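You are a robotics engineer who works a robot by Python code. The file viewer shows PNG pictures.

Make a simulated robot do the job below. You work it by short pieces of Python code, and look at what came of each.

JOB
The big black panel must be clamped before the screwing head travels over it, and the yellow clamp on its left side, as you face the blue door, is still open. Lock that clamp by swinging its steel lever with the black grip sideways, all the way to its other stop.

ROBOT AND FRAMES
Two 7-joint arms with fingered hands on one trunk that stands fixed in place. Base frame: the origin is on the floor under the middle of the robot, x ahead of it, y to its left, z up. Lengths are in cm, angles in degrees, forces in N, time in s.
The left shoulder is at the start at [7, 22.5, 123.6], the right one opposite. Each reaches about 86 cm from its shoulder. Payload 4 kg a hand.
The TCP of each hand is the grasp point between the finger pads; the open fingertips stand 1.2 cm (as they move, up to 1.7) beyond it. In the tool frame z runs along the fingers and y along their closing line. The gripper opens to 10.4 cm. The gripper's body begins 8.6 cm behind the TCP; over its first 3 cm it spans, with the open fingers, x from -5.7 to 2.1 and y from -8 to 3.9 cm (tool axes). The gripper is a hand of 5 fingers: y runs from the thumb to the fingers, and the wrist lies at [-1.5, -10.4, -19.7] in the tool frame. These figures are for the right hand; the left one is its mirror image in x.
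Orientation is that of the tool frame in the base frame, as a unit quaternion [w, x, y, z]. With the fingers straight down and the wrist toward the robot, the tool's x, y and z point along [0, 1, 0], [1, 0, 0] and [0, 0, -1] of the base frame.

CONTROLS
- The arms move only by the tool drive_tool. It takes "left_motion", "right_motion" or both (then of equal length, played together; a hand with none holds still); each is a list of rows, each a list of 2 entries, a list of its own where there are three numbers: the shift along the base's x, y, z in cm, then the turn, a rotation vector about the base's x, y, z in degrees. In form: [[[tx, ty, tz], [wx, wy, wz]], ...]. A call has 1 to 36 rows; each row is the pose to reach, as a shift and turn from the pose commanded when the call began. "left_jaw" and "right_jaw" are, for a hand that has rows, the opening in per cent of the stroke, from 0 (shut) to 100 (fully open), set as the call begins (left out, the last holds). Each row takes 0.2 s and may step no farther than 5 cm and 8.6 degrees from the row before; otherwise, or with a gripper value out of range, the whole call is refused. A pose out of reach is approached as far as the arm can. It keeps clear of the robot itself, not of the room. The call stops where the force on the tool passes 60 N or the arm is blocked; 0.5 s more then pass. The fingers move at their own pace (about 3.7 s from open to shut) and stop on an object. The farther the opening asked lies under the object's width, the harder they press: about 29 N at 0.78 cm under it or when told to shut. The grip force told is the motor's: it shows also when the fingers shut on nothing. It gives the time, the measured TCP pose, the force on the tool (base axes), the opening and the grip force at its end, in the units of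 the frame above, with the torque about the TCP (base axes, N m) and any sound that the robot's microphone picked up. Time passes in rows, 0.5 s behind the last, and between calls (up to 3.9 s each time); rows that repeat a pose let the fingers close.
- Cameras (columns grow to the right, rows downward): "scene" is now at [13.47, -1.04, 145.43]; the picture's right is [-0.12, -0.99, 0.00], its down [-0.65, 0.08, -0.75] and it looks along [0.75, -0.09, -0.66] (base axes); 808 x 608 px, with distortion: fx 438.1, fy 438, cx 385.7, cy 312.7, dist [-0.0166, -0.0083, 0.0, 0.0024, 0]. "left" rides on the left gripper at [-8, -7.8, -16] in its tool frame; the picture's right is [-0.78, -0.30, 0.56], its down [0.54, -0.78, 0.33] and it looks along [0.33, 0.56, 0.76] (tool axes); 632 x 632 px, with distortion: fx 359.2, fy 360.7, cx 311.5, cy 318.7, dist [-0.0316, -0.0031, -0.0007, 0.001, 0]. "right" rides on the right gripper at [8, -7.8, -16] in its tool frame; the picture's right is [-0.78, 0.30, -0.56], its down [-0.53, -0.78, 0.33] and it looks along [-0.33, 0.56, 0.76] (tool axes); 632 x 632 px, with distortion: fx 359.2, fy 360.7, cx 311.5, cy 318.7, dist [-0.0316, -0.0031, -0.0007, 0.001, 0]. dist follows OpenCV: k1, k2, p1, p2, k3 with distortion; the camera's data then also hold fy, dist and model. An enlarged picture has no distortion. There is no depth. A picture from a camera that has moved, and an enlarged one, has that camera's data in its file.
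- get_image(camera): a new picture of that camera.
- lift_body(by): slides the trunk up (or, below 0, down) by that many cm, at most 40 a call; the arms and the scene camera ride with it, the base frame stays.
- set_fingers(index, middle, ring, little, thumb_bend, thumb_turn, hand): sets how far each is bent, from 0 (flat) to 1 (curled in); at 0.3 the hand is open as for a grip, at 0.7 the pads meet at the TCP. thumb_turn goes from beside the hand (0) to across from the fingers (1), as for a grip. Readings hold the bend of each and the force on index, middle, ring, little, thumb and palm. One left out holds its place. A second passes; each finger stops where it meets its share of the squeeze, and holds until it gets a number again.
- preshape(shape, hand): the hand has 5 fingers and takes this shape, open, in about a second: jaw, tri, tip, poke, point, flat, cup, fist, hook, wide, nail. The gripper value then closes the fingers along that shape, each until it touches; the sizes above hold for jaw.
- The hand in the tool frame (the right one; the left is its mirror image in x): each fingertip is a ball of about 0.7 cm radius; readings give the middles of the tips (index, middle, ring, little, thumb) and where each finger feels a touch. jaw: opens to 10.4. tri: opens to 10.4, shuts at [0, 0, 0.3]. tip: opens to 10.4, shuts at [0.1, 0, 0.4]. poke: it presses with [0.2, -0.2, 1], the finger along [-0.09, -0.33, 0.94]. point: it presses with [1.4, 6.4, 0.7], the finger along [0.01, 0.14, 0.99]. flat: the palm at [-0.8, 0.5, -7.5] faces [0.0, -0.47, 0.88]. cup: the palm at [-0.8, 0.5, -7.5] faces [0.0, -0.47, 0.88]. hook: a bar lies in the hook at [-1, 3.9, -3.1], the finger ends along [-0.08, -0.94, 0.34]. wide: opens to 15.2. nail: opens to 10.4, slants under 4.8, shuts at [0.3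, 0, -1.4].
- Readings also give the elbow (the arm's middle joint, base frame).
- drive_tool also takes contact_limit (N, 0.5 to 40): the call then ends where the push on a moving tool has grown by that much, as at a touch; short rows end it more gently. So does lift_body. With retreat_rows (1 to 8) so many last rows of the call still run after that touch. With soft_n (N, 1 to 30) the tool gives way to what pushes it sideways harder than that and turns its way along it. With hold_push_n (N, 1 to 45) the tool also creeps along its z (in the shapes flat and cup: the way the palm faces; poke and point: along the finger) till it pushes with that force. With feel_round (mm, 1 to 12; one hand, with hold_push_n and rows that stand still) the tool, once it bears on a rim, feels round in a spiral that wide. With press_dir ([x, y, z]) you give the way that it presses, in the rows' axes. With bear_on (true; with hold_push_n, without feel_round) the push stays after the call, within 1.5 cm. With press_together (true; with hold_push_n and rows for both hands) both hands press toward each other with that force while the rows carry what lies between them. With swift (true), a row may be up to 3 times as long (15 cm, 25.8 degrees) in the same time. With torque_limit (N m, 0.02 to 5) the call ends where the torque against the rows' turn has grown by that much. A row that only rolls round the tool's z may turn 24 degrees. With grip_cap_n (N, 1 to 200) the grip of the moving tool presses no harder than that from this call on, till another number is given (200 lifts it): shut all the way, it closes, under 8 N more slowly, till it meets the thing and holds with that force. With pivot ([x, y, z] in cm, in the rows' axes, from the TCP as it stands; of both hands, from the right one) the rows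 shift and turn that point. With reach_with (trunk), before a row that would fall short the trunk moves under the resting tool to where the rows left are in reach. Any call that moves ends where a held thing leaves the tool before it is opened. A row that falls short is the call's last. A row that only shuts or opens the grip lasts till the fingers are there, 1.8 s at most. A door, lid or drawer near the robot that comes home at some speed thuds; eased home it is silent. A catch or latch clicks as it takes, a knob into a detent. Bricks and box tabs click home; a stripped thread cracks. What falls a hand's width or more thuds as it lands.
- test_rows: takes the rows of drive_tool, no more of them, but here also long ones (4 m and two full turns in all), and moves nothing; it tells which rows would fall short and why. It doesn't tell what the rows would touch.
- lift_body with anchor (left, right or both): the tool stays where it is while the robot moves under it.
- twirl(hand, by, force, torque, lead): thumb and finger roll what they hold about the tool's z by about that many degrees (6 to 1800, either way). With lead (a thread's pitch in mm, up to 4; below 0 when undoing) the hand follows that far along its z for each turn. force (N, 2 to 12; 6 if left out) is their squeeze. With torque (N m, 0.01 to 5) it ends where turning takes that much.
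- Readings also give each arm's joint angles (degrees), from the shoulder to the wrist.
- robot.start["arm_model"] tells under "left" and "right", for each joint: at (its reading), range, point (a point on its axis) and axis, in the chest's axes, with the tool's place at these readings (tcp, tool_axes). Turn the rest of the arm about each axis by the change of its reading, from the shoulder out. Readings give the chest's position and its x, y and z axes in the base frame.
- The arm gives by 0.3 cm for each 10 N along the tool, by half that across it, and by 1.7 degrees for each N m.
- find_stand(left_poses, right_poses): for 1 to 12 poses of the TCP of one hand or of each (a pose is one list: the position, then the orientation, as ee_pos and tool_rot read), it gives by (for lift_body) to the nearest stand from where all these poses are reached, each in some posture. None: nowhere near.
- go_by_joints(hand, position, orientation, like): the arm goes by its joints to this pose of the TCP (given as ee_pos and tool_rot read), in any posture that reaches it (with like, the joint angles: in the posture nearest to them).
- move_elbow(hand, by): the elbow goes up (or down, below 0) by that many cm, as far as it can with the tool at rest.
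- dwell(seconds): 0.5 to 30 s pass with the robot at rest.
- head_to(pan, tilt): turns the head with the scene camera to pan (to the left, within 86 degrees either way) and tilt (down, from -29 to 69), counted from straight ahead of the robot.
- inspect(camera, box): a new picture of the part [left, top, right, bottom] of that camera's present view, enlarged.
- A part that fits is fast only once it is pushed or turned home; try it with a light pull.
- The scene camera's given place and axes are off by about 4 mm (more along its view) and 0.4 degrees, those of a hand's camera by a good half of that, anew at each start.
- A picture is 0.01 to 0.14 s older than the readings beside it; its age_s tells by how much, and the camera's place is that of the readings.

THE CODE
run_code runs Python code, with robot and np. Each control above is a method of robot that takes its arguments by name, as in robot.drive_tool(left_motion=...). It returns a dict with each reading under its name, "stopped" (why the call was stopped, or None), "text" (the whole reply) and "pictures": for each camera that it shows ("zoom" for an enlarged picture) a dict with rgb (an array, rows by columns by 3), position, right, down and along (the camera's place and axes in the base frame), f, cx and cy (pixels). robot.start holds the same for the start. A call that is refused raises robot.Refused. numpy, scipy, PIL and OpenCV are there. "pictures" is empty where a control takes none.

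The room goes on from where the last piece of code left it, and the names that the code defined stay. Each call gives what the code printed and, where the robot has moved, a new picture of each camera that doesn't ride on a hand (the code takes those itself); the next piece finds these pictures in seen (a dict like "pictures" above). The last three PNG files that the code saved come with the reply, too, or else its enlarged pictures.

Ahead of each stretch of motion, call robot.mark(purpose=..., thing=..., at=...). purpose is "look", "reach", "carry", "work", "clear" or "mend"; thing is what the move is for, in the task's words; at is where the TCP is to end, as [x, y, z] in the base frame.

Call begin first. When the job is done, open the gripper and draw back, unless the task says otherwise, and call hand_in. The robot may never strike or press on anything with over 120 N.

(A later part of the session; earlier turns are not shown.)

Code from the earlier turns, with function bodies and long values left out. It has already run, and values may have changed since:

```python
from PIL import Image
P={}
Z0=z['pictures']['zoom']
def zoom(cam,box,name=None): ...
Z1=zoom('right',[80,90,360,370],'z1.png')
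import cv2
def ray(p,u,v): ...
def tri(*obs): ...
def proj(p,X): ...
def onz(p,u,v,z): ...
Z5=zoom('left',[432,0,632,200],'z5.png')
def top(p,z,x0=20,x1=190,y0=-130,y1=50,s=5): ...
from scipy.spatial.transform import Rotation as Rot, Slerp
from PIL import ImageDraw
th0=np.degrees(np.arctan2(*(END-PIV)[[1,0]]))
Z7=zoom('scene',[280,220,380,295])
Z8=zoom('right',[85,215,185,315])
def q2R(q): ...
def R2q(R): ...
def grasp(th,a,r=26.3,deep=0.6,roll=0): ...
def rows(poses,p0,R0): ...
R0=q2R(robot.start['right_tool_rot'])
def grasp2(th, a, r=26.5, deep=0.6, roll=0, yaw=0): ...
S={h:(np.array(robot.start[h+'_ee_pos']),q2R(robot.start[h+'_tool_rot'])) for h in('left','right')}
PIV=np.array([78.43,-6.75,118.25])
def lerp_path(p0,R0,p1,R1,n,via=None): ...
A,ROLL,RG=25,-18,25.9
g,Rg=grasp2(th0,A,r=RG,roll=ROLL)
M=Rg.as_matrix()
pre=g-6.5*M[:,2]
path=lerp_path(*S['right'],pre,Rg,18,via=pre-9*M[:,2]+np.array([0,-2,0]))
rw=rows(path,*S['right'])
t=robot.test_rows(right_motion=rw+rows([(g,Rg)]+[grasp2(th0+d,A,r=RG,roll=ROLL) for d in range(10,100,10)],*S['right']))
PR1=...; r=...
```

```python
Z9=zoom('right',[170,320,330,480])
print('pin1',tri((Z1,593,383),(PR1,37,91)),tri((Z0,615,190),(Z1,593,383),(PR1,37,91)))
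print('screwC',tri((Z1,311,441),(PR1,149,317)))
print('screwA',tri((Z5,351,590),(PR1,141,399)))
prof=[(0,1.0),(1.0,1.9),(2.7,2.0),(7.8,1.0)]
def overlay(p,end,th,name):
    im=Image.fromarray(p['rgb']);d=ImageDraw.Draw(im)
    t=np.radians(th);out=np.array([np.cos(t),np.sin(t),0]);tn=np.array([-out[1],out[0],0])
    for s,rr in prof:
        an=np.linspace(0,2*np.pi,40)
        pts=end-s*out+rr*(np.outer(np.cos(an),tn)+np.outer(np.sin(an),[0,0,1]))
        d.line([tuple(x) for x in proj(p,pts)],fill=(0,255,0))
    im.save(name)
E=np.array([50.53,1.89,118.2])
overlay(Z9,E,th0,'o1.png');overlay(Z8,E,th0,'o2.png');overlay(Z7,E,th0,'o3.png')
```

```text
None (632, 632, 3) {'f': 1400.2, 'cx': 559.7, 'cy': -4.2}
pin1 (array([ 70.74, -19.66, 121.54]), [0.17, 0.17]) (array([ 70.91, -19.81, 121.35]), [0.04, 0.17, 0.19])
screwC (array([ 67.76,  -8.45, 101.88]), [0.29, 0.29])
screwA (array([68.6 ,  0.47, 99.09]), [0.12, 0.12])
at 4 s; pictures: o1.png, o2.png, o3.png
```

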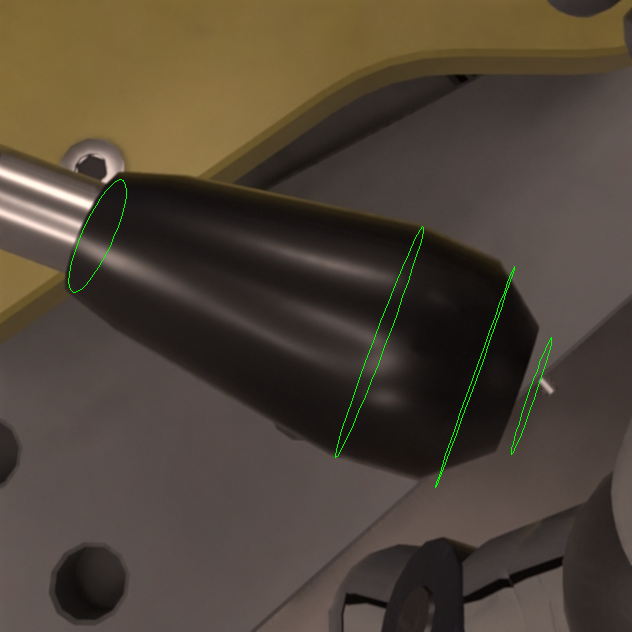

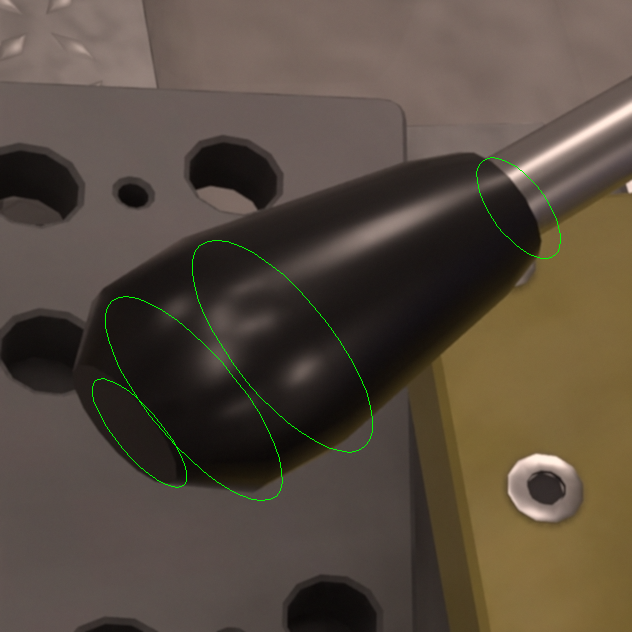

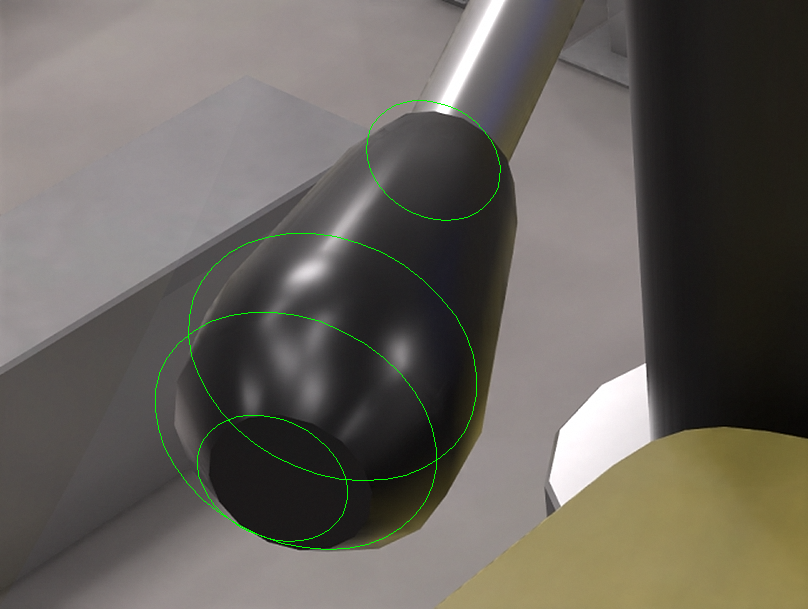

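```python
def show(r,keys=('stopped','time_s','right_ee_pos','right_tool_rot','right_force','right_wrist_torque','right_opening','right_grip_force','right_finger forces','right_fingertips','right_joint angles')):
    print('\n'.join(l for l in r['text'].split('\n') if not l.startswith(('left_','chest','trunk','head'))))
pc=np.array(r['right_ee_pos']);Rc=q2R(r['right_tool_rot'])
g,Rg=grasp2(th0,A,r=RG,roll=ROLL,deep=0.5)
robot.mark(purpose='reach',thing='black grip of the clamp lever',at=list(map(float,g)))
r=robot.drive_tool(right_motion=rows(lerp_path(pre,Rg,g,Rg,6),pre,Rg),right_jaw=62)
show(r)
if r['stopped'] is None and np.linalg.norm(r['right_force'])<5:
    r=robot.drive_tool(right_motion=[[[0,0,0],[0,0,0]]]*2,right_jaw=0)
    show(r)
PR2=robot.get_image(camera='right')['pictures']['right'];Image.fromarray(PR2['rgb']).save('r2.png')
```

```text
time_s: 5.7
right_ee_pos: [53.97, 0.96, 117.67]
right_tool_rot: [-0.117, 0.948, -0.179, 0.235]
right_force: [-0.3, 0.1, 0.8]
right_wrist_torque: [0.02, 0.02, -0.01]
right_opening: 6.56
right_grip_force: 0.0
right_shape: jaw
right_bend: [0.45, 0.45, 0.45, 0.46, 0.46, 0.99]
right_finger forces: [0.0, 0.1, 0.1, 0.0, 0.0, 0.0]
right_fingertips: [[0.61, 4.04, 0.39], [-1.15, 4.0, 0.44], [-2.7, 3.97, -0.04], [-4.23, 4.2, -1.27], [-0.06, -3.89, 0.33]]
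right_joint angles: [127.7, -1.9, -113.9, 80.1, -68.7, 96.8, 9.0]
right_elbow: [33.61, -19.48, 143.01]
right joints allow a turn about the tool's z of: [180.0, -220.0]
time_s: 8.3
right_ee_pos: [53.94, 1.06, 117.65]
right_tool_rot: [-0.119, 0.948, -0.177, 0.235]
right_force: [0.9, 0.8, -2.3]
right_mean force: [-0.12, -0.22, -0.13]
right_wrist_torque: [0.11, -0.07, 0.05]
right_opening: 2.35
right_grip_force: 28.7
right_shape: jaw
right_bend: [0.59, 0.59, 0.62, 0.65, 0.58, 1.0]
right_finger forces: [15.4, 8.0, 3.7, 0.0, 26.5, 0.1]
right_fingertips: [[0.63, 2.09, 0.38], [-1.15, 2.15, 0.38], [-2.79, 1.87, -0.02], [-4.34, 1.6, -1.17], [0.04, -2.19, 0.34]]
right_touch: [[0.59, 1.74, 0.22], [-1.03, 1.67, 0.16], [-2.42, 1.49, -0.12], -, [-0.02, -1.67, 0.2]]
right_joint angles: [127.8, -1.7, -113.8, 80.6, -68.8, 96.5, 9.1]
right_elbow: [33.57, -19.72, 143.02]
right joints allow a turn about the tool's z of: [180.0, -220.0]
at 8 s; pictures: scene, r2.png
```

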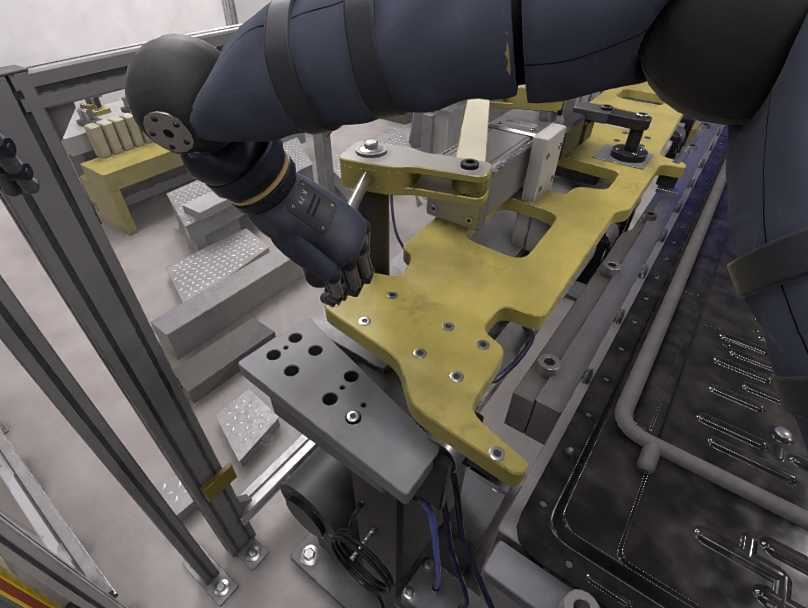

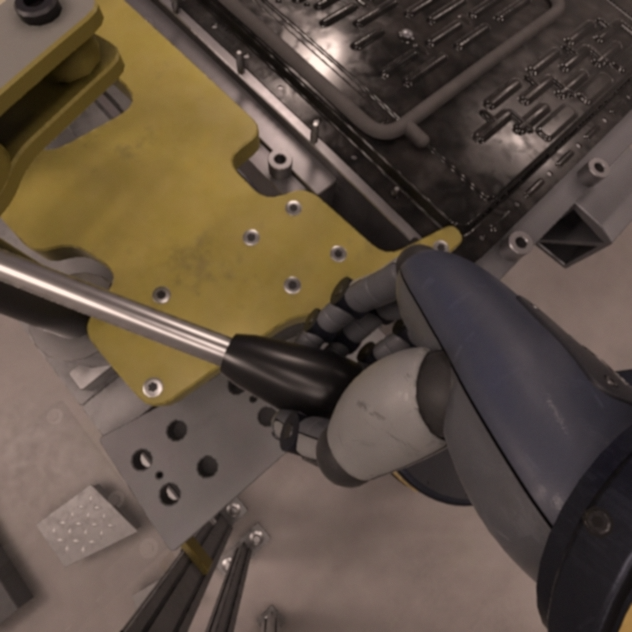

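```python
def arc(p,deg,n,piv=None):
    piv=PIV if piv is None else piv
    o=[]
    for i in range(1,n+1):
        d=deg*i/n;q=piv+Rot.from_euler('z',d,degrees=True).apply(p-piv)
        o.append([list(map(float,q-p)),[0,0,float(d)]])
    return o,q
def state(r):
    p=np.array(r['right_ee_pos']);v=(p-PIV)[:2];rad=np.linalg.norm(v);o=v/rad
    F=np.array(r.get('right_mean force',r['right_force']))
    print('swing %.1f r %.2f Ftan %.1f Frad %.1f Fz %.1f'%(np.degrees(np.arctan2(v[1],v[0]))%360-th0,rad,F[:2]@[-o[1],o[0]],F[:2]@o,F[2]))
rw,q=arc(np.array(r['right_ee_pos']),15,12)
robot.mark(purpose='work',thing='clamp lever with the black grip',at=list(map(float,q)))
r=robot.drive_tool(right_motion=rw,contact_limit=20)
show(r);state(r)
PR3=robot.get_image(camera='right')['pictures']['right'];Image.fromarray(PR3['rgb']).save('r3.png')
```

```text
time_s: 9.9
right_ee_pos: [53.79, 0.51, 117.38]
right_tool_rot: [-0.134, 0.954, -0.14, 0.23]
right_force: [3.4, 6.3, -0.2]
right_wrist_torque: [0.1, -0.03, 0.08]
right_opening: 2.19
right_grip_force: 28.5
right_shape: jaw
right_bend: [0.63, 0.63, 0.66, 0.65, 0.56, 1.0]
right_finger forces: [14.5, 5.8, 2.7, 0.0, 26.9, 0.0]
right_fingertips: [[0.47, 1.71, 0.33], [-1.1, 1.66, 0.35], [-2.7, 1.36, 0.03], [-4.34, 1.6, -1.17], [0.18, -2.55, 0.28]]
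right_touch: [[0.69, 1.38, 0.2], [-1.0, 1.21, 0.15], [-2.55, 1.04, -0.29], -, [0.15, -2.2, 0.34]]
right_joint angles: [128.3, 1.5, -113.1, 85.2, -70.9, 94.1, 6.8]
right_elbow: [33.53, -21.37, 143.51]
right joints allow a turn about the tool's z of: [190.0, -220.0]
stopped in row 5 (right hand): the force on the tool changed by as much as was asked; the commanded pose now lies on the row's line, as far along as the tool got
swing 0.8 r 25.69 Ftan -7.0 Frad -1.5 Fz -0.2
at 10 s; pictures: scene, r3.png
```

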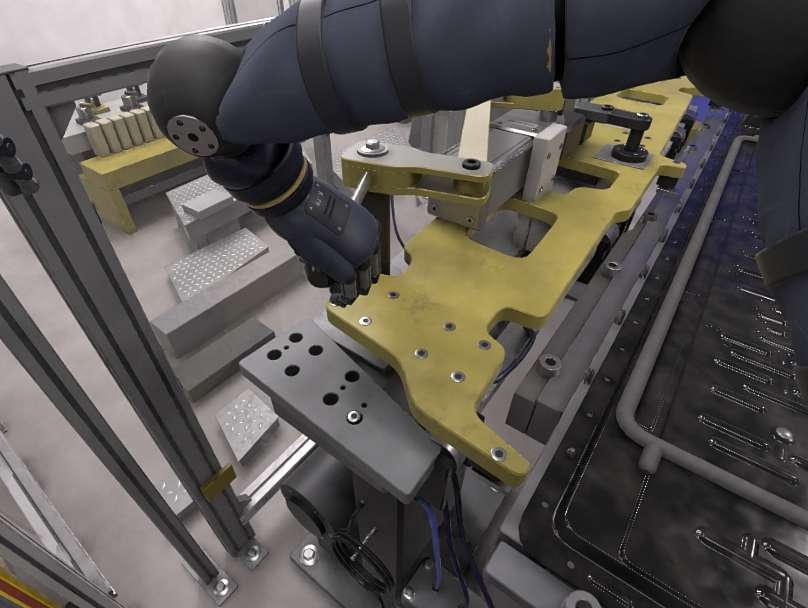

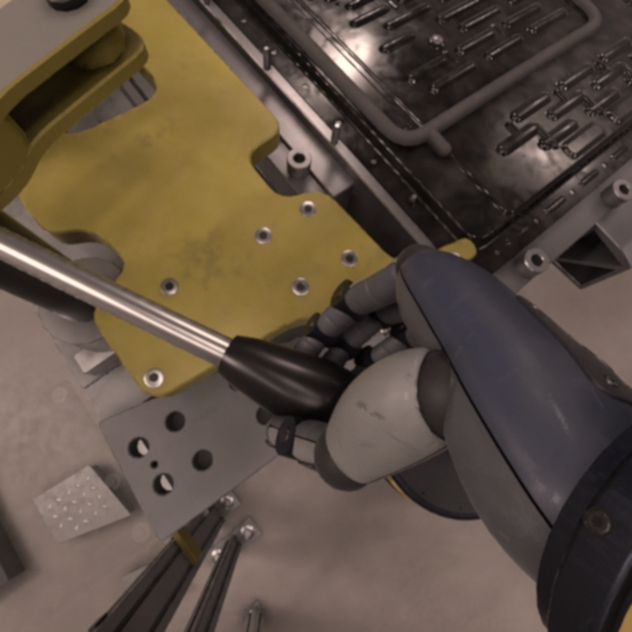

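```python
Za=zoom('scene',[280,100,520,300],'za.png')
Zb=zoom('left',[432,0,632,200],'zb.png')
def shift(a,b,u,v,w=30,s=25):
    A_=cv2.cvtColor(a['rgb'],cv2.COLOR_RGB2GRAY);B=cv2.cvtColor(b['rgb'],cv2.COLOR_RGB2GRAY)
    T=A_[v-w:v+w,u-w:u+w];y0=max(0,v-w-s);x0=max(0,u-w-s)
    m=cv2.matchTemplate(B[y0:v+w+s,x0:u+w+s],T,cv2.TM_CCOEFF_NORMED);_,mx,_,(x,y)=cv2.minMaxLoc(m)
    f=lambda l,c,r_:0.5*(l-r_)/(l-2*c+r_)
    try: dx=f(m[y,x-1],m[y,x],m[y,x+1]);dy=f(m[y-1,x],m[y,x],m[y+1,x])
    except Exception: dx=dy=0
    return round(float(x+dx+x0+w-u),2),round(float(y+dy+y0+w-v),2),round(mx,2)
for n,u,v in [('bolt',316,145),('pin1',615,198),('cyl screw',613,368),('plate notch',620,420),('rod root',303,238)]:
    print(n,shift(Z0,Za,u,v))
```

```text
za.png (609, 808, 3) {'f': 1324.8, 'cx': 361.8, 'cy': 647.6}
zb.png (632, 632, 3) {'f': 1030.3, 'cx': -347.5, 'cy': 971.6}
bolt (4.84, -1.59, 0.95)
pin1 (6.03, -0.69, 0.99)
cyl screw (3.73, -0.26, 0.95)
plate notch (3.59, -0.07, 0.98)
rod root (4.95, -1.19, 0.98)
at 10 s; pictures: za.png, zb.png
```

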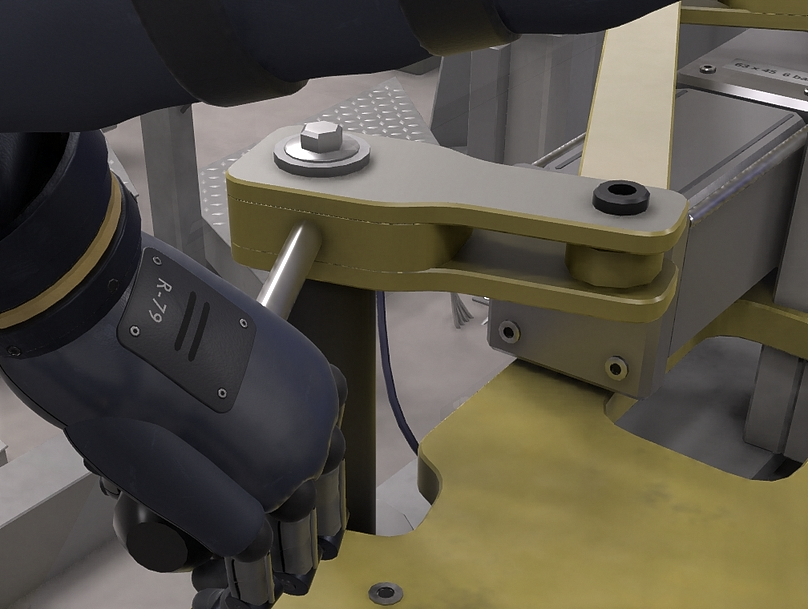

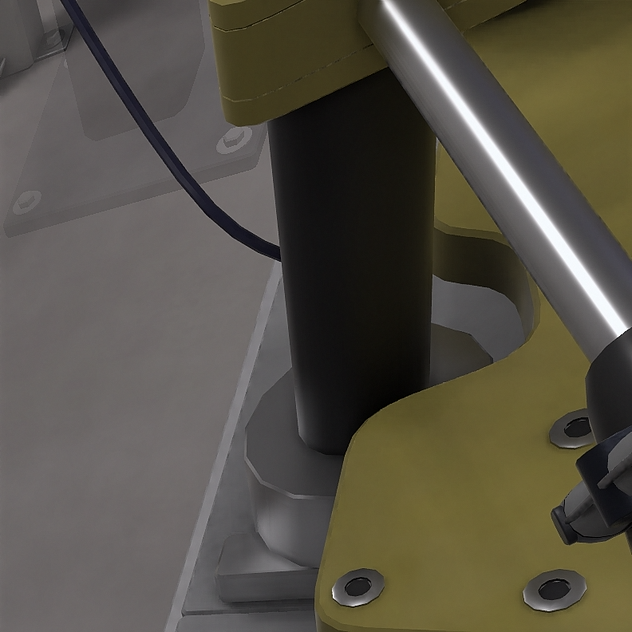

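```python
pc=np.array(r['right_ee_pos']);Rc=q2R(r['right_tool_rot'])
print('rot off',np.degrees((Rc*Rg.inv()).as_rotvec()))
rw,q=arc(pc,-70,14)
print(robot.test_rows(right_motion=rw)['text'])
for uv in [(22,68),(240,25),(360,0),(0,68),(30,75),(440,0)]: print(uv,onz(P['scene'],*uv,134.6))
for uv in [(140,157),(118,158),(85,233),(102,237),(210,0),(235,0)]: print('L',uv,onz(P['left'],*uv,134.6))
for d in (-15,-30,-45,-60):
    Q=Rot.from_euler('z',d,degrees=True);p=PIV+Q.apply(pc-PIV);M=(Q*Rc).as_matrix()
    print(d,p,'wrist',p+M@[-1.5,-10.4,-19.7],'cam',p+M@[8,-7.8,-16])
```

```text
rot off [ 0.62 -0.21  4.73]
right hand would fall short: row 4, 5, 6, 7, 8, 9, 10, 11, 12, 13, 14 (row 4: the arm would meet the robot's body; short by 0.6 cm and 1.0 degrees; no clear posture reaches the last pose from here; with reach_with the robot looks for a place from which the rows are in reach)
right fingertips at the last pose, as now bent (base frame): [[75.1, 17.7, 117.2], [75.1, 19.2, 116.5], [75.3, 20.8, 116.2], [74.7, 22.7, 116.6], [79.1, 18.5, 118.4]]
(22, 68) [ 72.83  33.4  134.6 ]
(240, 25) [ 97.7   11.96 134.6 ]
(360, 0) [128.98  -9.65 134.6 ]
(0, 68) [ 73.7   36.35 134.6 ]
(30, 75) [ 68.87  30.61 134.6 ]
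(440, 0) [126.5  -26.83 134.6 ]
L (140, 157) [ 73.29  33.51 134.6 ]
L (118, 158) [ 77.84  37.08 134.6 ]
L (85, 233) [ 70.92  42.29 134.6 ]
L (102, 237) [ 67.34  39.14 134.6 ]
L (210, 0) [ 89.61  21.15 134.6 ]
L (235, 0) [ 82.72  18.99 134.6 ]
-15 [ 56.51   6.64 117.38] wrist [ 49.92  14.98 137.02] cam [ 57.7    7.9  136.82]
-30 [ 60.72  11.86 117.38] wrist [ 56.51  21.62 137.02] cam [ 62.2   12.77 136.82]
-45 [ 66.14  15.81 117.38] wrist [ 64.6   26.32 137.02] cam [ 67.8   16.3  136.82]
-60 [ 72.4   18.22 117.38] wrist [ 73.63  28.78 137.02] cam [ 74.13  18.27 136.82]
at 10 s; pictures: scene
```

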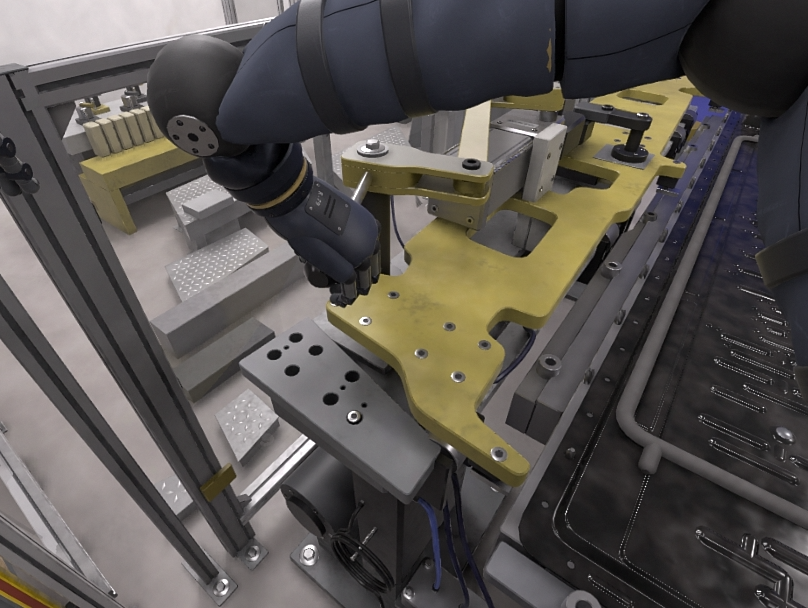

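```python
rw,q=arc(pc,-9,9)
robot.mark(purpose='work',thing='clamp lever with the black grip',at=list(map(float,q)))
r=robot.drive_tool(right_motion=rw,contact_limit=25)
show(r);state(r)
Zc=zoom('scene',[280,100,520,300],'zc.png')
PR4=robot.get_image(camera='right')['pictures']['right'];Image.fromarray(PR4['rgb']).save('r4.png')
PL4=robot.get_image(camera='left')['pictures']['left'];Image.fromarray(PL4['rgb']).save('l4.png')
for n,u,v in [('bolt',316,145),('pin1',615,198),('cyl screw',613,368),('plate notch',620,420),('rod root',303,238)]:
    print(n,shift(Z0,Zc,u,v,s=50))
```

```text
time_s: 12.1
right_ee_pos: [55.0, 3.82, 117.64]
right_tool_rot: [-0.107, 0.943, -0.211, 0.235]
right_force: [-2.9, -2.5, -2.7]
right_wrist_torque: [-0.02, -0.01, -0.01]
right_opening: 2.39
right_grip_force: 29.1
right_shape: jaw
right_bend: [0.57, 0.57, 0.61, 0.65, 0.59, 1.0]
right_finger forces: [15.6, 9.2, 7.6, 0.1, 24.8, 0.0]
right_fingertips: [[0.53, 2.36, 0.49], [-1.16, 2.32, 0.52], [-2.81, 1.88, 0.18], [-4.34, 1.6, -1.17], [0.21, -1.78, 0.2]]
right_touch: [[0.61, 2.09, 0.17], [-1.0, 1.92, 0.35], [-2.51, 1.66, 0.0], -, [0.1, -1.38, 0.22]]
right_joint angles: [118.9, -6.1, -104.5, 69.8, -76.5, 106.9, 11.7]
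right_elbow: [36.02, -16.84, 138.91]
right joints allow a turn about the tool's z of: [160.0, -230.0]
swing -7.0 r 25.70 Ftan 3.5 Frad 1.6 Fz -2.7
zc.png (609, 808, 3) {'f': 1324.8, 'cx': 361.8, 'cy': 647.6}
bolt (-22.42, 25.34, 0.49)
pin1 (-6.99, 11.82, 0.98)
cyl screw (2.5, -0.14, 0.89)
plate notch (26.32, 8.06, 0.9)
rod root (-10.13, -5.14, 0.78)
at 12 s; pictures: scene, zc.png, r4.png, l4.png
```

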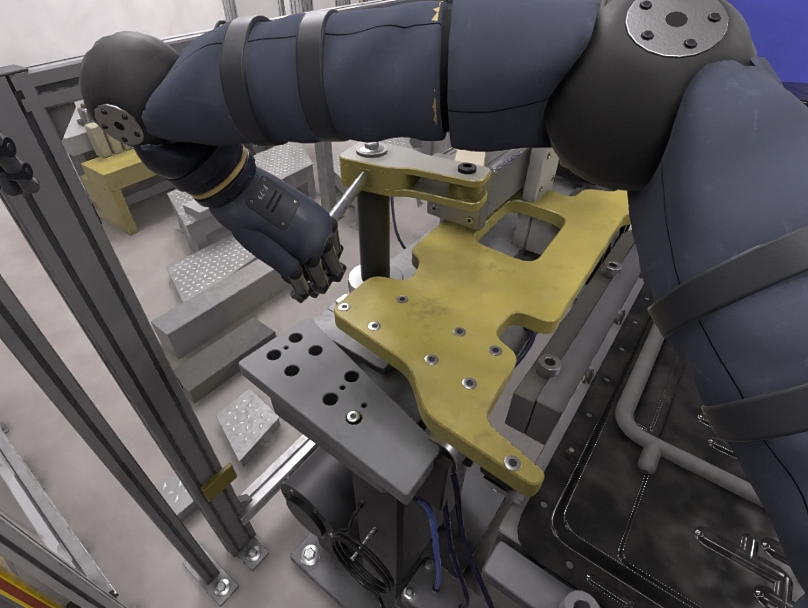

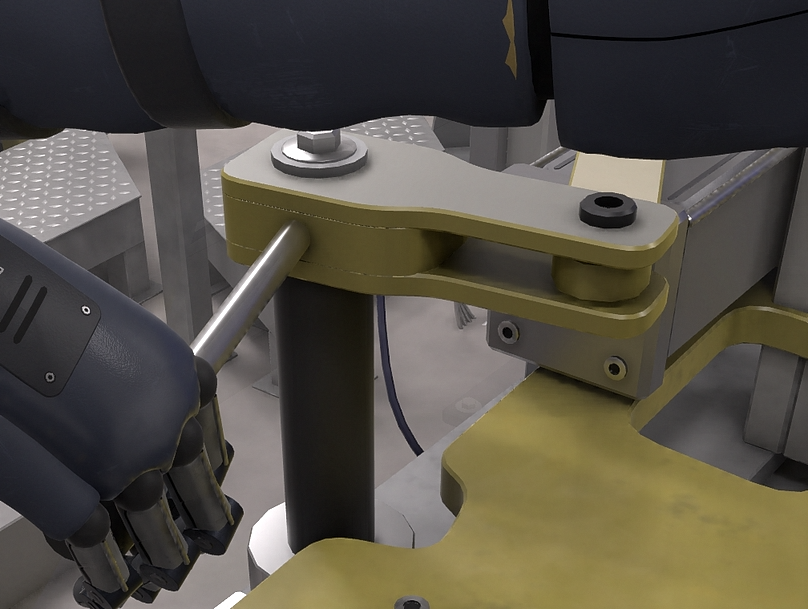

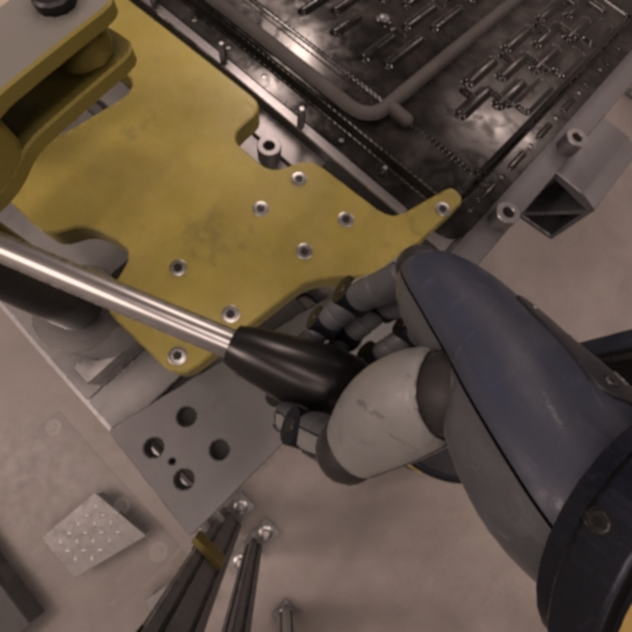

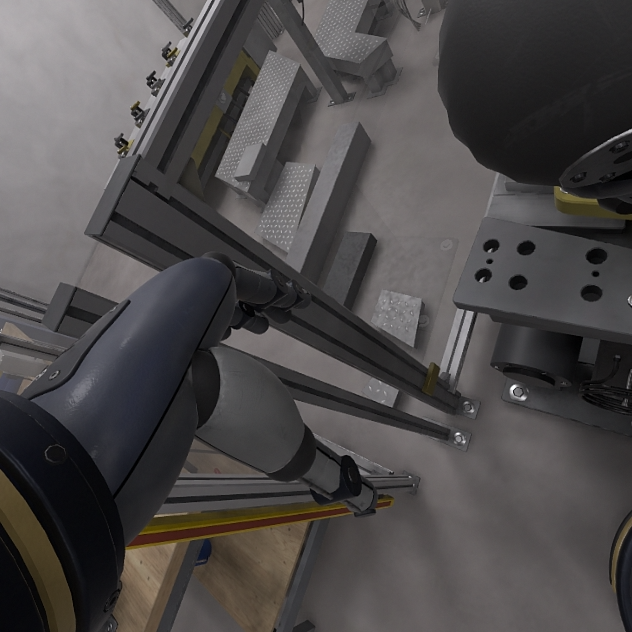

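```python
for n,uv in [('fence foot',(467,407)),('post2 foot',(458,438)),('striped foot',(412,483)),('stripe bottom',(392,500))]: print(n,onz(P['left'],*uv,0))
for z in (100,110,120,130): print(z,'post2 top',onz(P['left'],60,305,z),'striped',onz(P['left'],135,540,z),onz(P['left'],170,480,z))
thn=th0-7.0
def graspL(th,a,r=25.9,deep=0.6,roll=0): return grasp(th,a,r=r,deep=deep,roll=roll)
pR=np.array(r['right_ee_pos']);RR=q2R(r['right_tool_rot']);pL=np.array(r['left_ee_pos']);RL=q2R(r['left_tool_rot'])
Rpark=Rot.from_euler('z',55,degrees=True)*RR; park=np.array([43,-25,133.])
for a,roll in [(10,0),(25,0),(40,0),(25,15),(25,-15),(10,15),(10,-15)]:
    gl,Rl=graspL(thn,a,roll=roll);M=Rl.as_matrix()
    lp=[(pL,RL),(gl-6.5*M[:,2],Rl),(gl,Rl)]+[graspL(th0-d,a,roll=roll) for d in range(15,75,10)]
    rp=[(pR-6*RR.as_matrix()[:,2],RR)]+[(park,Rpark)]*(len(lp)-1)
    t=robot.test_rows(left_motion=rows(lp,pL,RL),right_motion=rows(rp,pR,RR))
    ge,Re=graspL(th0-50,a,roll=roll)
    print(a,roll,'z',M[:,2],'wrist',gl+M@[1.5,-10.4,-19.7],'end wrist',ge+Re.apply([1.5,-10.4,-19.7]),t['text'].split('\n')[0])
```

```text
fence foot [70.88 35.61  0.  ]
post2 foot [62.46 44.05  0.  ]
striped foot [54.92 67.54  0.  ]
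stripe bottom [52.27 77.78  0.  ]
100 post2 top [143.04 131.78 100.  ] striped [ 53.43  88.6  100.  ] [ 60.43  77.07 100.  ]
110 post2 top [120.24 106.86 110.  ] striped [ 50.3   73.16 110.  ] [ 55.77  64.16 110.  ]
120 post2 top [ 97.44  81.94 120.  ] striped [ 47.17  57.72 120.  ] [ 51.1   51.26 120.  ]
130 post2 top [ 74.64  57.03 130.  ] striped [ 44.05  42.29 130.  ] [ 46.44  38.35 130.  ]
10 0 z [ 0.16 -0.07 -0.98] wrist [ 46.17  -3.62 136.8 ] end wrist [ 56.97  17.54 136.8 ] left hand would fall short: row 2, 3, 4, 5, 6, 7, 8, 9 (row 2: joint 2 at its end (1 is at the shoulder); short by 10.3 cm and 29.0 degrees; another posture of the arm reaches the last pose; with reach_with the robot looks for a place from which the rows are in reach)
25 0 z [ 0.39 -0.17 -0.91] wrist [ 41.95  -1.72 134.93] end wrist [ 55.18  21.81 134.93] left hand would fall short: row 2, 3, 4, 5, 9 (row 2: joint 2 at its end (1 is at the shoulder); short by 7.4 cm and 23.0 degrees; another posture of the arm reaches the last pose; with reach_with the robot looks for a place from which the rows are in reach)
40 0 z [ 0.59 -0.26 -0.77] wrist [ 38.3   -0.07 131.92] end wrist [ 53.64  25.5  131.92] left hand would fall short: row 2, 3, 4, 5 (row 2: joint 2 at its end (1 is at the shoulder); short by 4.8 cm and 16.0 degrees; another posture of the arm reaches the last pose; with reach_with the robot looks for a place from which the rows are in reach)
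25 15 z [ 0.29 -0.39 -0.88] wrist [ 43.86   2.54 137.05] end wrist [ 59.49  23.62 137.05] left hand would fall short: row 2, 3, 4, 5, 8, 9 (row 2: joint 2 at its end (1 is at the shoulder); short by 4.5 cm and 15.0 degrees; another posture of the arm reaches the last pose; with reach_with the robot looks for a place from which the rows are in reach)
25 -15 z [ 0.48  0.04 -0.88] wrist [ 40.32  -5.33 131.67] end wrist [ 51.53  20.28 131.67] left hand would fall short: row 2, 3, 4, 5, 6 (row 2: joint 2 at its end (1 is at the shoulder); short by 9.6 cm and 27.0 degrees; another posture of the arm reaches the last pose; with reach_with the robot looks for a place from which the rows are in reach)
10 15 z [ 0.05 -0.3  -0.95] wrist [ 48.29   1.08 138.86] end wrist [ 61.73  19.53 138.86] left hand would fall short: row 2, 3, 4, 5, 6, 7, 8, 9 (row 2: joint 2 at its end (1 is at the shoulder); short by 8.2 cm and 25.0 degrees; another posture of the arm reaches the last pose; with reach_with the robot looks for a place from which the rows are in reach)
10 -15 z [ 0.26  0.16 -0.95] wrist [ 44.35  -7.68 133.48] end wrist [ 52.87  15.82 133.48] left hand would fall short: row 2, 3, 4, 5, 6, 7 (row 2: joint 2 at its end (1 is at the shoulder); short by 12.1 cm and 32.0 degrees; another posture of the arm reaches the last pose; with reach_with the robot looks for a place from which the rows are in reach)
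at 12 s; pictures: scene
```

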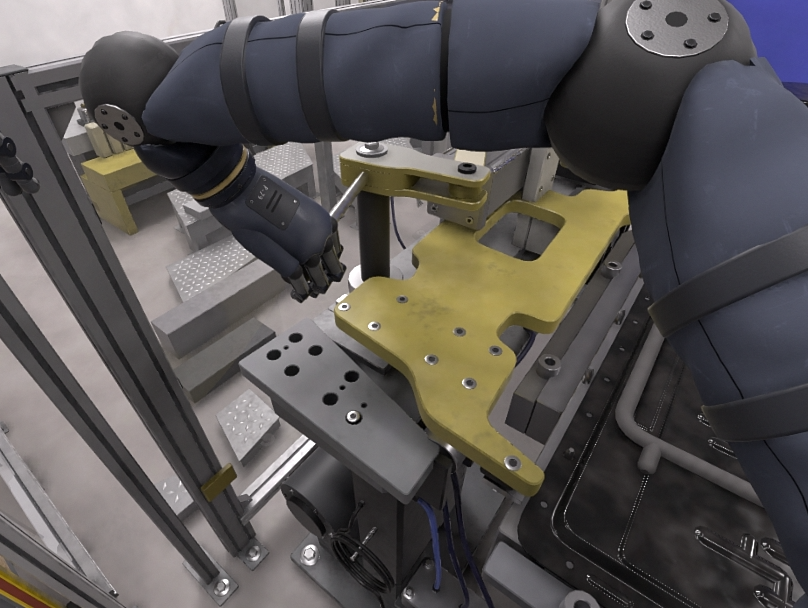

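```python
from scipy.optimize import least_squares
AM=robot.start['arm_model'];CH=np.array(r['chest position']);print(CH,r['left_ee_pos'],r['left_joint angles'])
def fk(h,q,ch=None):
    ch=CH if ch is None else ch
    m=AM[h];R=np.eye(3);t=np.zeros(3);pts=[]
    for i in range(7):
        p=np.array(m['point'][i]);pts.append(R@p+t+ch)
        Ri=Rot.from_rotvec(np.array(m['axis'][i])*np.radians(q[i]-m['at'][i])).as_matrix()
        t=t+R@(p-Ri@p);R=R@Ri
    return R@np.array(m['tcp'])+t+ch,Rot.from_matrix(R@np.array(m['tool_axes']).T),np.array(pts)
print(fk('right',r['right_joint angles'])[0],r['right_ee_pos'])
def ik(h,p,R,q0,ch=None,w=0.01):
    rg=np.array(AM[h]['range']);q0=np.clip(q0,rg[:,0]+3.1,rg[:,1]-3.1)
    def f(q):
        pp,RR_,_=fk(h,q,ch);return np.r_[pp-p,30*(RR_*R.inv()).as_rotvec(),w*(q-q0)]
    s=least_squares(f,q0,bounds=(rg[:,0]+3,rg[:,1]-3));return s.x,np.linalg.norm(s.fun[:6])
# right hand, thumb on the right
for a,roll in [(10,0),(25,0),(40,0),(25,-15),(40,-20),(25,-30),(55,-20)]:
    gl,Rl=graspL(thn,a,roll=roll);M=Rl.as_matrix()
    up=pR-6*RR.as_matrix()[:,2]
    mid=Rot.from_euler('y',-25,degrees=True)*Rot.from_euler('z',-20,degrees=True)*R0
    rp=[(up,RR),(up+[0,0,3],mid),(gl-6.5*M[:,2],Rl),(gl,Rl)]+[graspL(th0-d,a,roll=roll) for d in range(15,75,10)]
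    t=robot.test_rows(right_motion=rows(rp,pR,RR))
    print('R',a,roll,t['text'].split('\n')[0])
for a,roll in [(40,30),(55,15),(55,30),(70,0),(70,20),(25,35),(40,45),(85,0)]:
    gl,Rl=graspL(thn,a,roll=roll);M=Rl.as_matrix()
    lp=[(pL,RL),(gl-6.5*M[:,2],Rl),(gl,Rl)]+[graspL(th0-d,a,roll=roll) for d in range(15,75,10)]
    rp=[(pR-6*RR.as_matrix()[:,2],RR)]+[(park,Rpark)]*(len(lp)-1)
    t=robot.test_rows(left_motion=rows(lp,pL,RL),right_motion=rows(rp,pR,RR))
    print('L',a,roll,t['text'].split('\n')[0])
```

```text
[  0.1    0.05 123.56] [47.06, 26.3, 129.47] [-10.2, 130.2, 39.2, 111.2, 110.3, -67.5, 45.3]
[ 54.91   3.71 117.68] [55.0, 3.82, 117.64]
R 10 0 right hand would fall short: row 3, 4, 5, 9, 10 (row 3: the arm would meet the robot's body; short by 1.8 cm and 182.0 degrees; no clear posture reaches the last pose from here; with reach_with the robot looks for a place from which the rows are in reach)
R 25 0 right hand would fall short: row 8, 9, 10 (row 8: the arm is stretched; short by 1.0 cm and 2.0 degrees; no clear posture reaches the last pose from here; with reach_with the robot looks for a place from which the rows are in reach)
R 40 0 right hand would fall short: row 6, 7, 8, 9, 10 (row 6: the arm would meet the robot's body; short by 2.1 cm and 164.0 degrees; no clear posture reaches the last pose from here; with reach_with the robot looks for a place from which the rows are in reach)
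R 25 -15 right hand would fall short: row 9, 10 (row 9: the arm would meet the robot's body; short by 2.5 cm and 6.0 degrees; no clear posture reaches the last pose from here; with reach_with the robot looks for a place from which the rows are in reach)
R 40 -20 right hand would fall short: row 9, 10 (row 9: the arm would meet the robot's body; short by 4.3 cm and 11.0 degrees; no clear posture reaches the last pose from here; with reach_with the robot looks for a place from which the rows are in reach)
R 25 -30 right hand would fall short: row 9, 10 (row 9: the arm would meet the robot's body; short by 0.4 cm and 1.0 degrees; no clear posture reaches the last pose from here; it does with the tool turned by [16.0, -17.0, 18.0] degrees about the base axes; with reach_with the robot looks for a place from which the rows are in reach)
R 55 -20 right hand would fall short: row 8, 9, 10 (row 8: the arm would meet the robot's body; short by 2.1 cm and 5.0 degrees; no clear posture reaches the last pose from here; with reach_with the robot looks for a place from which the rows are in reach)
L 40 30 left hand would fall short: row 3, 8, 9 (row 3: joint 1, 2 at its end (1 is at the shoulder); short by 2.5 cm and 0.0 degrees; no clear posture reaches the last pose from here; it does with the tool turned by [13.0, -21.0, 17.0] degrees about the base axes; with reach_with the robot looks for a place from which the rows are in reach)
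L 55 15 left hand would fall short: row 2, 3, 4, 9 (row 2: joint 1, 7 at its end (1 is at the shoulder); short by 1.9 cm and 8.0 degrees; another posture of the arm reaches the last pose; with reach_with the robot looks for a place from which the rows are in reach)
L 55 30 left hand would fall short: row 2, 3, 4, 9 (row 2: joint 1, 7 at its end (1 is at the shoulder); short by 2.1 cm and 10.0 degrees; another posture of the arm reaches the last pose; with reach_with the robot looks for a place from which the rows are in reach)
L 70 0 left hand would fall short: row 2, 3, 4, 5, 6 (row 2: joint 1, 7 at its end (1 is at the shoulder); short by 3.8 cm and 15.0 degrees; another posture of the arm reaches the last pose; with reach_with the robot looks for a place from which the rows are in reach)
L 70 20 left hand would fall short: row 2, 3, 4, 5, 9 (row 2: joint 1, 7 at its end (1 is at the shoulder); short by 4.4 cm and 20.0 degrees; another posture of the arm reaches the last pose; with reach_with the robot looks for a place from which the rows are in reach)
L 25 35 left hand would fall short: row 3, 7, 8, 9 (row 3: joint 1, 2 at its end (1 is at the shoulder); short by 3.3 cm and 0.0 degrees; no clear posture reaches the last pose from here; it does with the tool turned by [11.0, -26.0, 10.0] degrees about the base axes; with reach_with the robot looks for a place from which the rows are in reach)
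L 40 45 left hand would fall short: row 8, 9 (row 8: joint 1, 2 at its end (1 is at the shoulder); short by 3.9 cm and 8.0 degrees; no clear posture reaches the last pose from here; it does with the tool turned by [-3.0, -17.0, 25.0] degrees about the base axes; with reach_with the robot looks for a place from which the rows are in reach)
L 85 0 left hand would fall short: row 2, 3, 4, 5, 6, 7, 8, 9 (row 2: joint 4 at its end (1 is at the shoulder); short by 9.9 cm and 46.0 degrees; another posture of the arm reaches the last pose; with reach_with the robot looks for a place from which the rows are in reach)
at 12 s; pictures: scene
```

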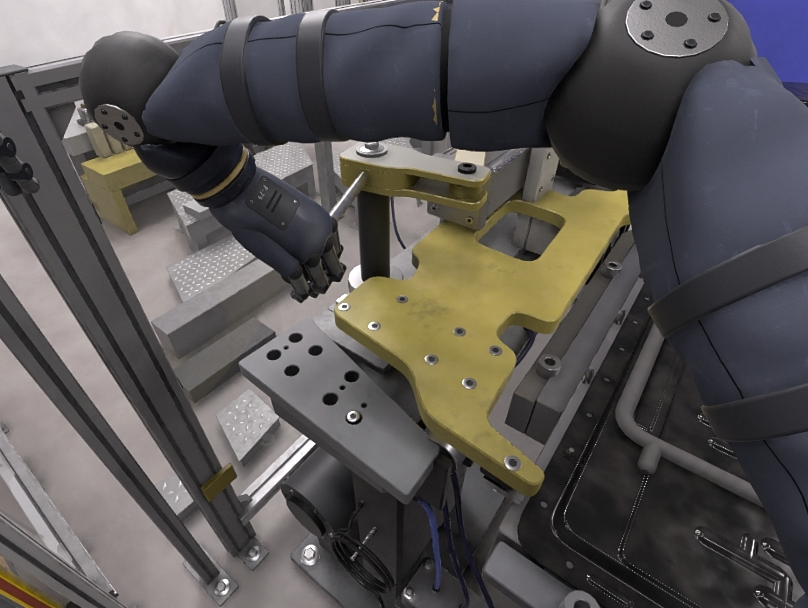

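```python
print('plate moved',onz(seen['scene'],513,463,101.3)-onz(P['scene'],497,453,101.3))
for a,roll,yaw in [(25,-45,4),(25,-60,4),(25,-75,4),(10,-45,4),(10,-60,4),(0,-50,4),(0,-60,0),(25,-45,20),(25,-35,30),(40,-45,20),(10,-75,0)]:
    rp=[grasp2(th0-d,a,r=RG,deep=0.6,roll=roll,yaw=yaw) for d in (15,20,25,30,35,40,45,50,55)]
    t=robot.test_rows(right_motion=rows(rp,pR,RR))
    ge,Re=rp[6];w=ge+Re.apply([-1.5,-10.4,-19.7])
    print(a,roll,yaw,'wrist45',w,round(np.linalg.norm(w-[7,-22.5,123.6]),1),t['text'].split('\n')[0][:210])
```

```text
plate moved [-1.33 -1.31  0.  ]
25 -45 4 wrist45 [ 57.64  21.86 137.4 ] 68.7 right hand would fall short: row 5, 6, 7, 8, 9 (row 5: the arm can't take that pose from this posture; short by 0.9 cm and 2.0 degrees; no clear posture reaches the last pose from here; with reach_with the robo
25 -60 4 wrist45 [ 53.55  19.33 135.59] 63.7 right hand would fall short: row 7, 8, 9 (row 7: the arm would meet the robot's body; short by 1.9 cm and 4.0 degrees; no clear posture reaches the last pose from here; with reach_with the robot looks for a pla
25 -75 4 wrist45 [ 50.    17.14 132.61] 59.2 right hand would fall short: row 8, 9 (row 8: the arm can't take that pose from this posture; short by 1.1 cm and 2.0 degrees; no clear posture reaches the last pose from here; it does with the tool turned by [
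10 -45 4 wrist45 [ 58.95  17.22 138.72] 67.1 right hand would fall short: row 6, 7, 8, 9 (row 6: the arm would meet the robot's body; short by 1.5 cm and 3.0 degrees; no clear posture reaches the last pose from here; with reach_with the robot looks for a 
10 -60 4 wrist45 [ 54.61  14.53 136.53] 61.7 right hand would fall short: row 8, 9 (row 8: the arm would meet the robot's body; short by 1.7 cm and 4.0 degrees; no clear posture reaches the last pose from here; it does with the tool turned by [7.0, -29.0,
0 -50 4 wrist45 [ 58.83  13.27 138.49] 64.7 right hand would fall short: row 7, 8, 9 (row 7: the arm would meet the robot's body; short by 1.4 cm and 3.0 degrees; no clear posture reaches the last pose from here; it does with the tool turned by [11.0, -2
0 -60 0 wrist45 [ 55.64  12.22 136.81] 61.2 right hand would fall short: row 8, 9 (row 8: the arm would meet the robot's body; short by 0.8 cm and 2.0 degrees; no clear posture reaches the last pose from here; it does with the tool turned by [9.0, -29.0,
25 -45 20 wrist45 [ 56.41  19.23 137.4 ] 66.1 right hand would fall short: row 6, 7, 8, 9 (row 6: the arm is stretched; short by 1.1 cm and 2.0 degrees; no clear posture reaches the last pose from here; with reach_with the robot looks for a place from whic
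25 -35 30 wrist45 [ 57.84  20.32 137.88] 68.0 right hand would fall short: row 5, 6, 7, 8, 9 (row 5: the arm would meet the robot's body; short by 0.4 cm and 1.0 degrees; no clear posture reaches the last pose from here; with reach_with the robot looks for
40 -45 20 wrist45 [ 54.88  23.49 135.27] 67.4 right hand would fall short: row 5, 6, 7, 8, 9 (row 5: the arm would meet the robot's body; short by 0.4 cm and 1.0 degrees; no clear posture reaches the last pose from here; with reach_with the robot looks for
10 -75 0 wrist45 [ 50.67  13.33 133.1 ] 57.3 right hand would fall short: row 9 (row 9: the arm can't take that pose from this posture; short by 1.1 cm and 3.0 degrees; no clear posture reaches the last pose from here; it does with the tool turned by [2.0
at 12 s; pictures: scene
```

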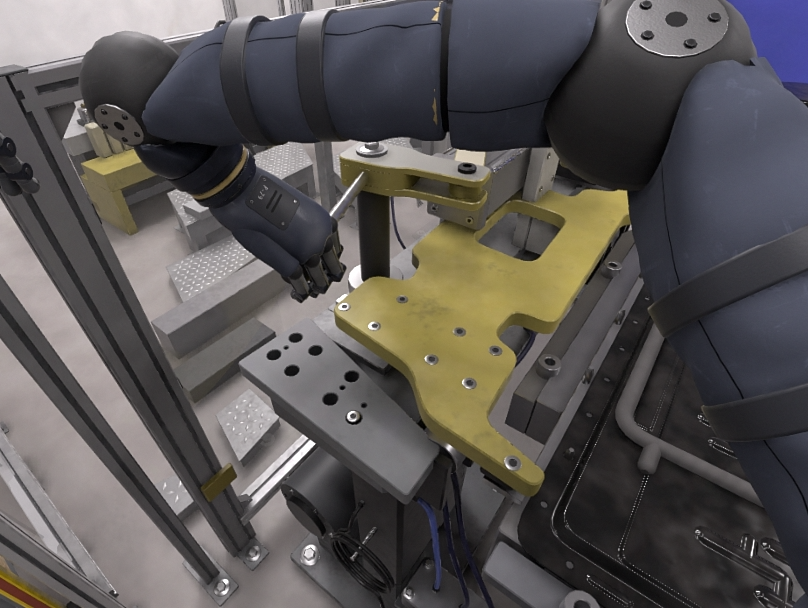

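```python
print('stub',tri((P['scene'],647,463),(PR1,388,168)))
print('stud',tri((P['scene'],782,433),(PR1,378,68)))
print('boss',tri((P['scene'],549,361),(PR1,259,187)))
print('tip screw',tri((seen['scene'],513,463),(PR4,442,209)))
u=np.array([-1.33,-1.31,0]);u/=np.linalg.norm(u)
for z in (84,86,88):
    print(z,[round(float(onz(P['scene'],*uv,z)@u),1) for uv in [(543,504),(570,451),(556,500),(530,480),(622,405)]])
print('tip now',tri((seen['scene'],513,463),(PR4,442,209))[0]@u)
Zd=zoom('scene',[440,380,680,560],'zd.png');Ze=zoom('right',[280,60,540,320],'ze.png')
```

```text
stub (array([ 37.72, -36.75,  95.56]), [0.1, 0.1])
stud (array([ 39.11, -56.86,  95.96]), [0.07, 0.07])
boss (array([ 57.85, -33.05,  93.08]), [0.02, 0.02])
tip screw (array([ 36.99, -18.01, 101.21]), [0.02, 0.02])
84 [-9.2, -9.4, -8.0, -12.2, -5.6]
86 [-9.2, -9.3, -8.0, -12.1, -5.7]
88 [-9.2, -9.3, -8.0, -12.0, -5.8]
tip now -13.716661965909763
zd.png (609, 808, 3) {'f': 1452.0, 'cx': -179.8, 'cy': -223.3}
ze.png (632, 632, 3) {'f': 847.7, 'cx': 76.0, 'cy': 627.9}
at 12 s; pictures: zd.png, ze.png
```

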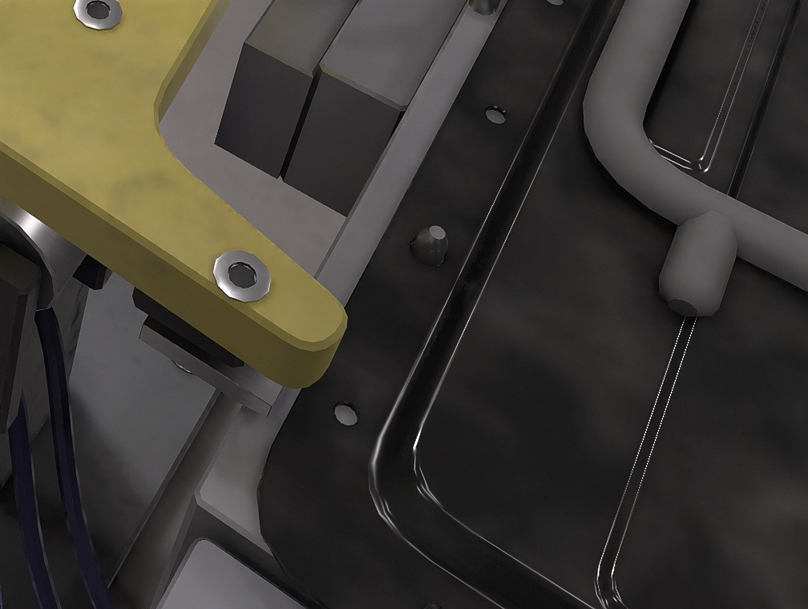

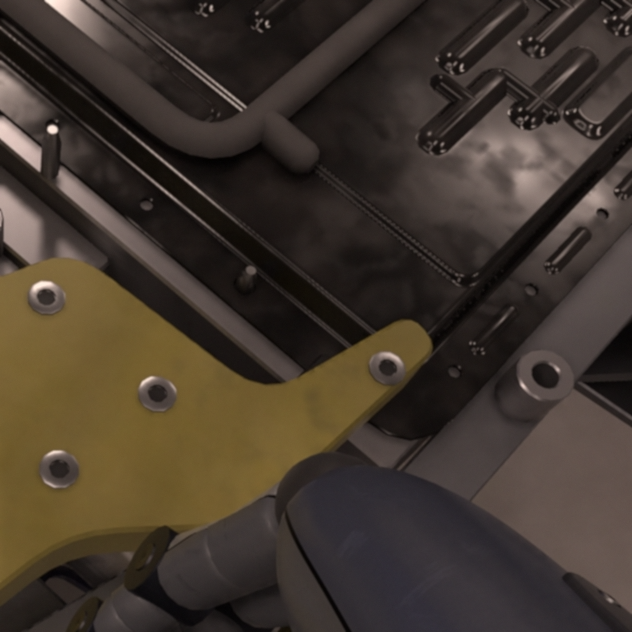

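```python
def model(d):
    s=(d-7)/28
    return grasp2(th0-d,25-15*s,r=RG,deep=0.6,roll=-18-32*s,yaw=2.7+1.5*s)
m0p,m0R=model(7);print(m0p-pR,np.degrees((m0R*RR.inv()).as_rotvec()))
ds=np.linspace(7,38,29)[1:]
rw=rows([model(d) for d in ds],m0p,m0R)
t=robot.test_rows(right_motion=rw);print(t['text'])
if t['text'].startswith('every row'):
    robot.mark(purpose='work',thing='clamp lever with the black grip',at=list(map(float,pR+np.array(rw[-1][0]))))
    r=robot.drive_tool(right_motion=rw,contact_limit=15,grip_cap_n=12)
    show(r);state(r)
    PR5=robot.get_image(camera='right')['pictures']['right'];Image.fromarray(PR5['rgb']).save('r5.png')
    PL5=robot.get_image(camera='left')['pictures']['left'];Image.fromarray(PL5['rgb']).save('l5.png')
```

```text
[0.11 0.13 0.09] [ 0.34 -0.48 -0.29]
every row is in reach
right fingertips at the last pose, as now bent (base frame): [[63.5, 13.5, 115.7], [62.7, 14.9, 115.7], [61.7, 16.3, 116.1], [60.1, 17.2, 117.0], [65.1, 15.3, 119.3]]
time_s: 14.8
right_ee_pos: [56.93, 7.19, 117.51]
right_tool_rot: [-0.189, 0.909, -0.295, 0.226]
right_force: [-3.9, -3.9, 0.8]
right_wrist_torque: [-0.01, -0.03, 0.02]
right_opening: 2.75
right_grip_force: 11.9
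right_shape: jaw
right_bend: [0.57, 0.56, 0.6, 0.65, 0.6, 1.0]
right_finger forces: [8.1, 5.6, 4.1, 0.0, 8.1, 0.0]
right_fingertips: [[0.6, 2.42, 0.47], [-1.09, 2.54, 0.55], [-2.77, 1.96, 0.16], [-4.34, 1.6, -1.17], [0.12, -1.65, 0.2]]
right_touch: [[0.63, 2.01, 0.29], [-1.1, 2.02, 0.3], [-2.54, 1.88, -0.12], -, [-0.06, -1.2, 0.07]]
right_joint angles: [113.9, -7.8, -98.2, 60.9, -78.4, 104.1, 17.1]
right_elbow: [36.7, -16.14, 136.4]
right joints allow a turn about the tool's z of: [150.0, -260.0]
stopped in row 11 (right hand): the force on the tool changed by as much as was asked; the commanded pose now lies on the row's line, as far along as the tool got
swing -15.7 r 25.62 Ftan 5.4 Frad 1.2 Fz 0.8
at 15 s; pictures: scene, r5.png, l5.png
```

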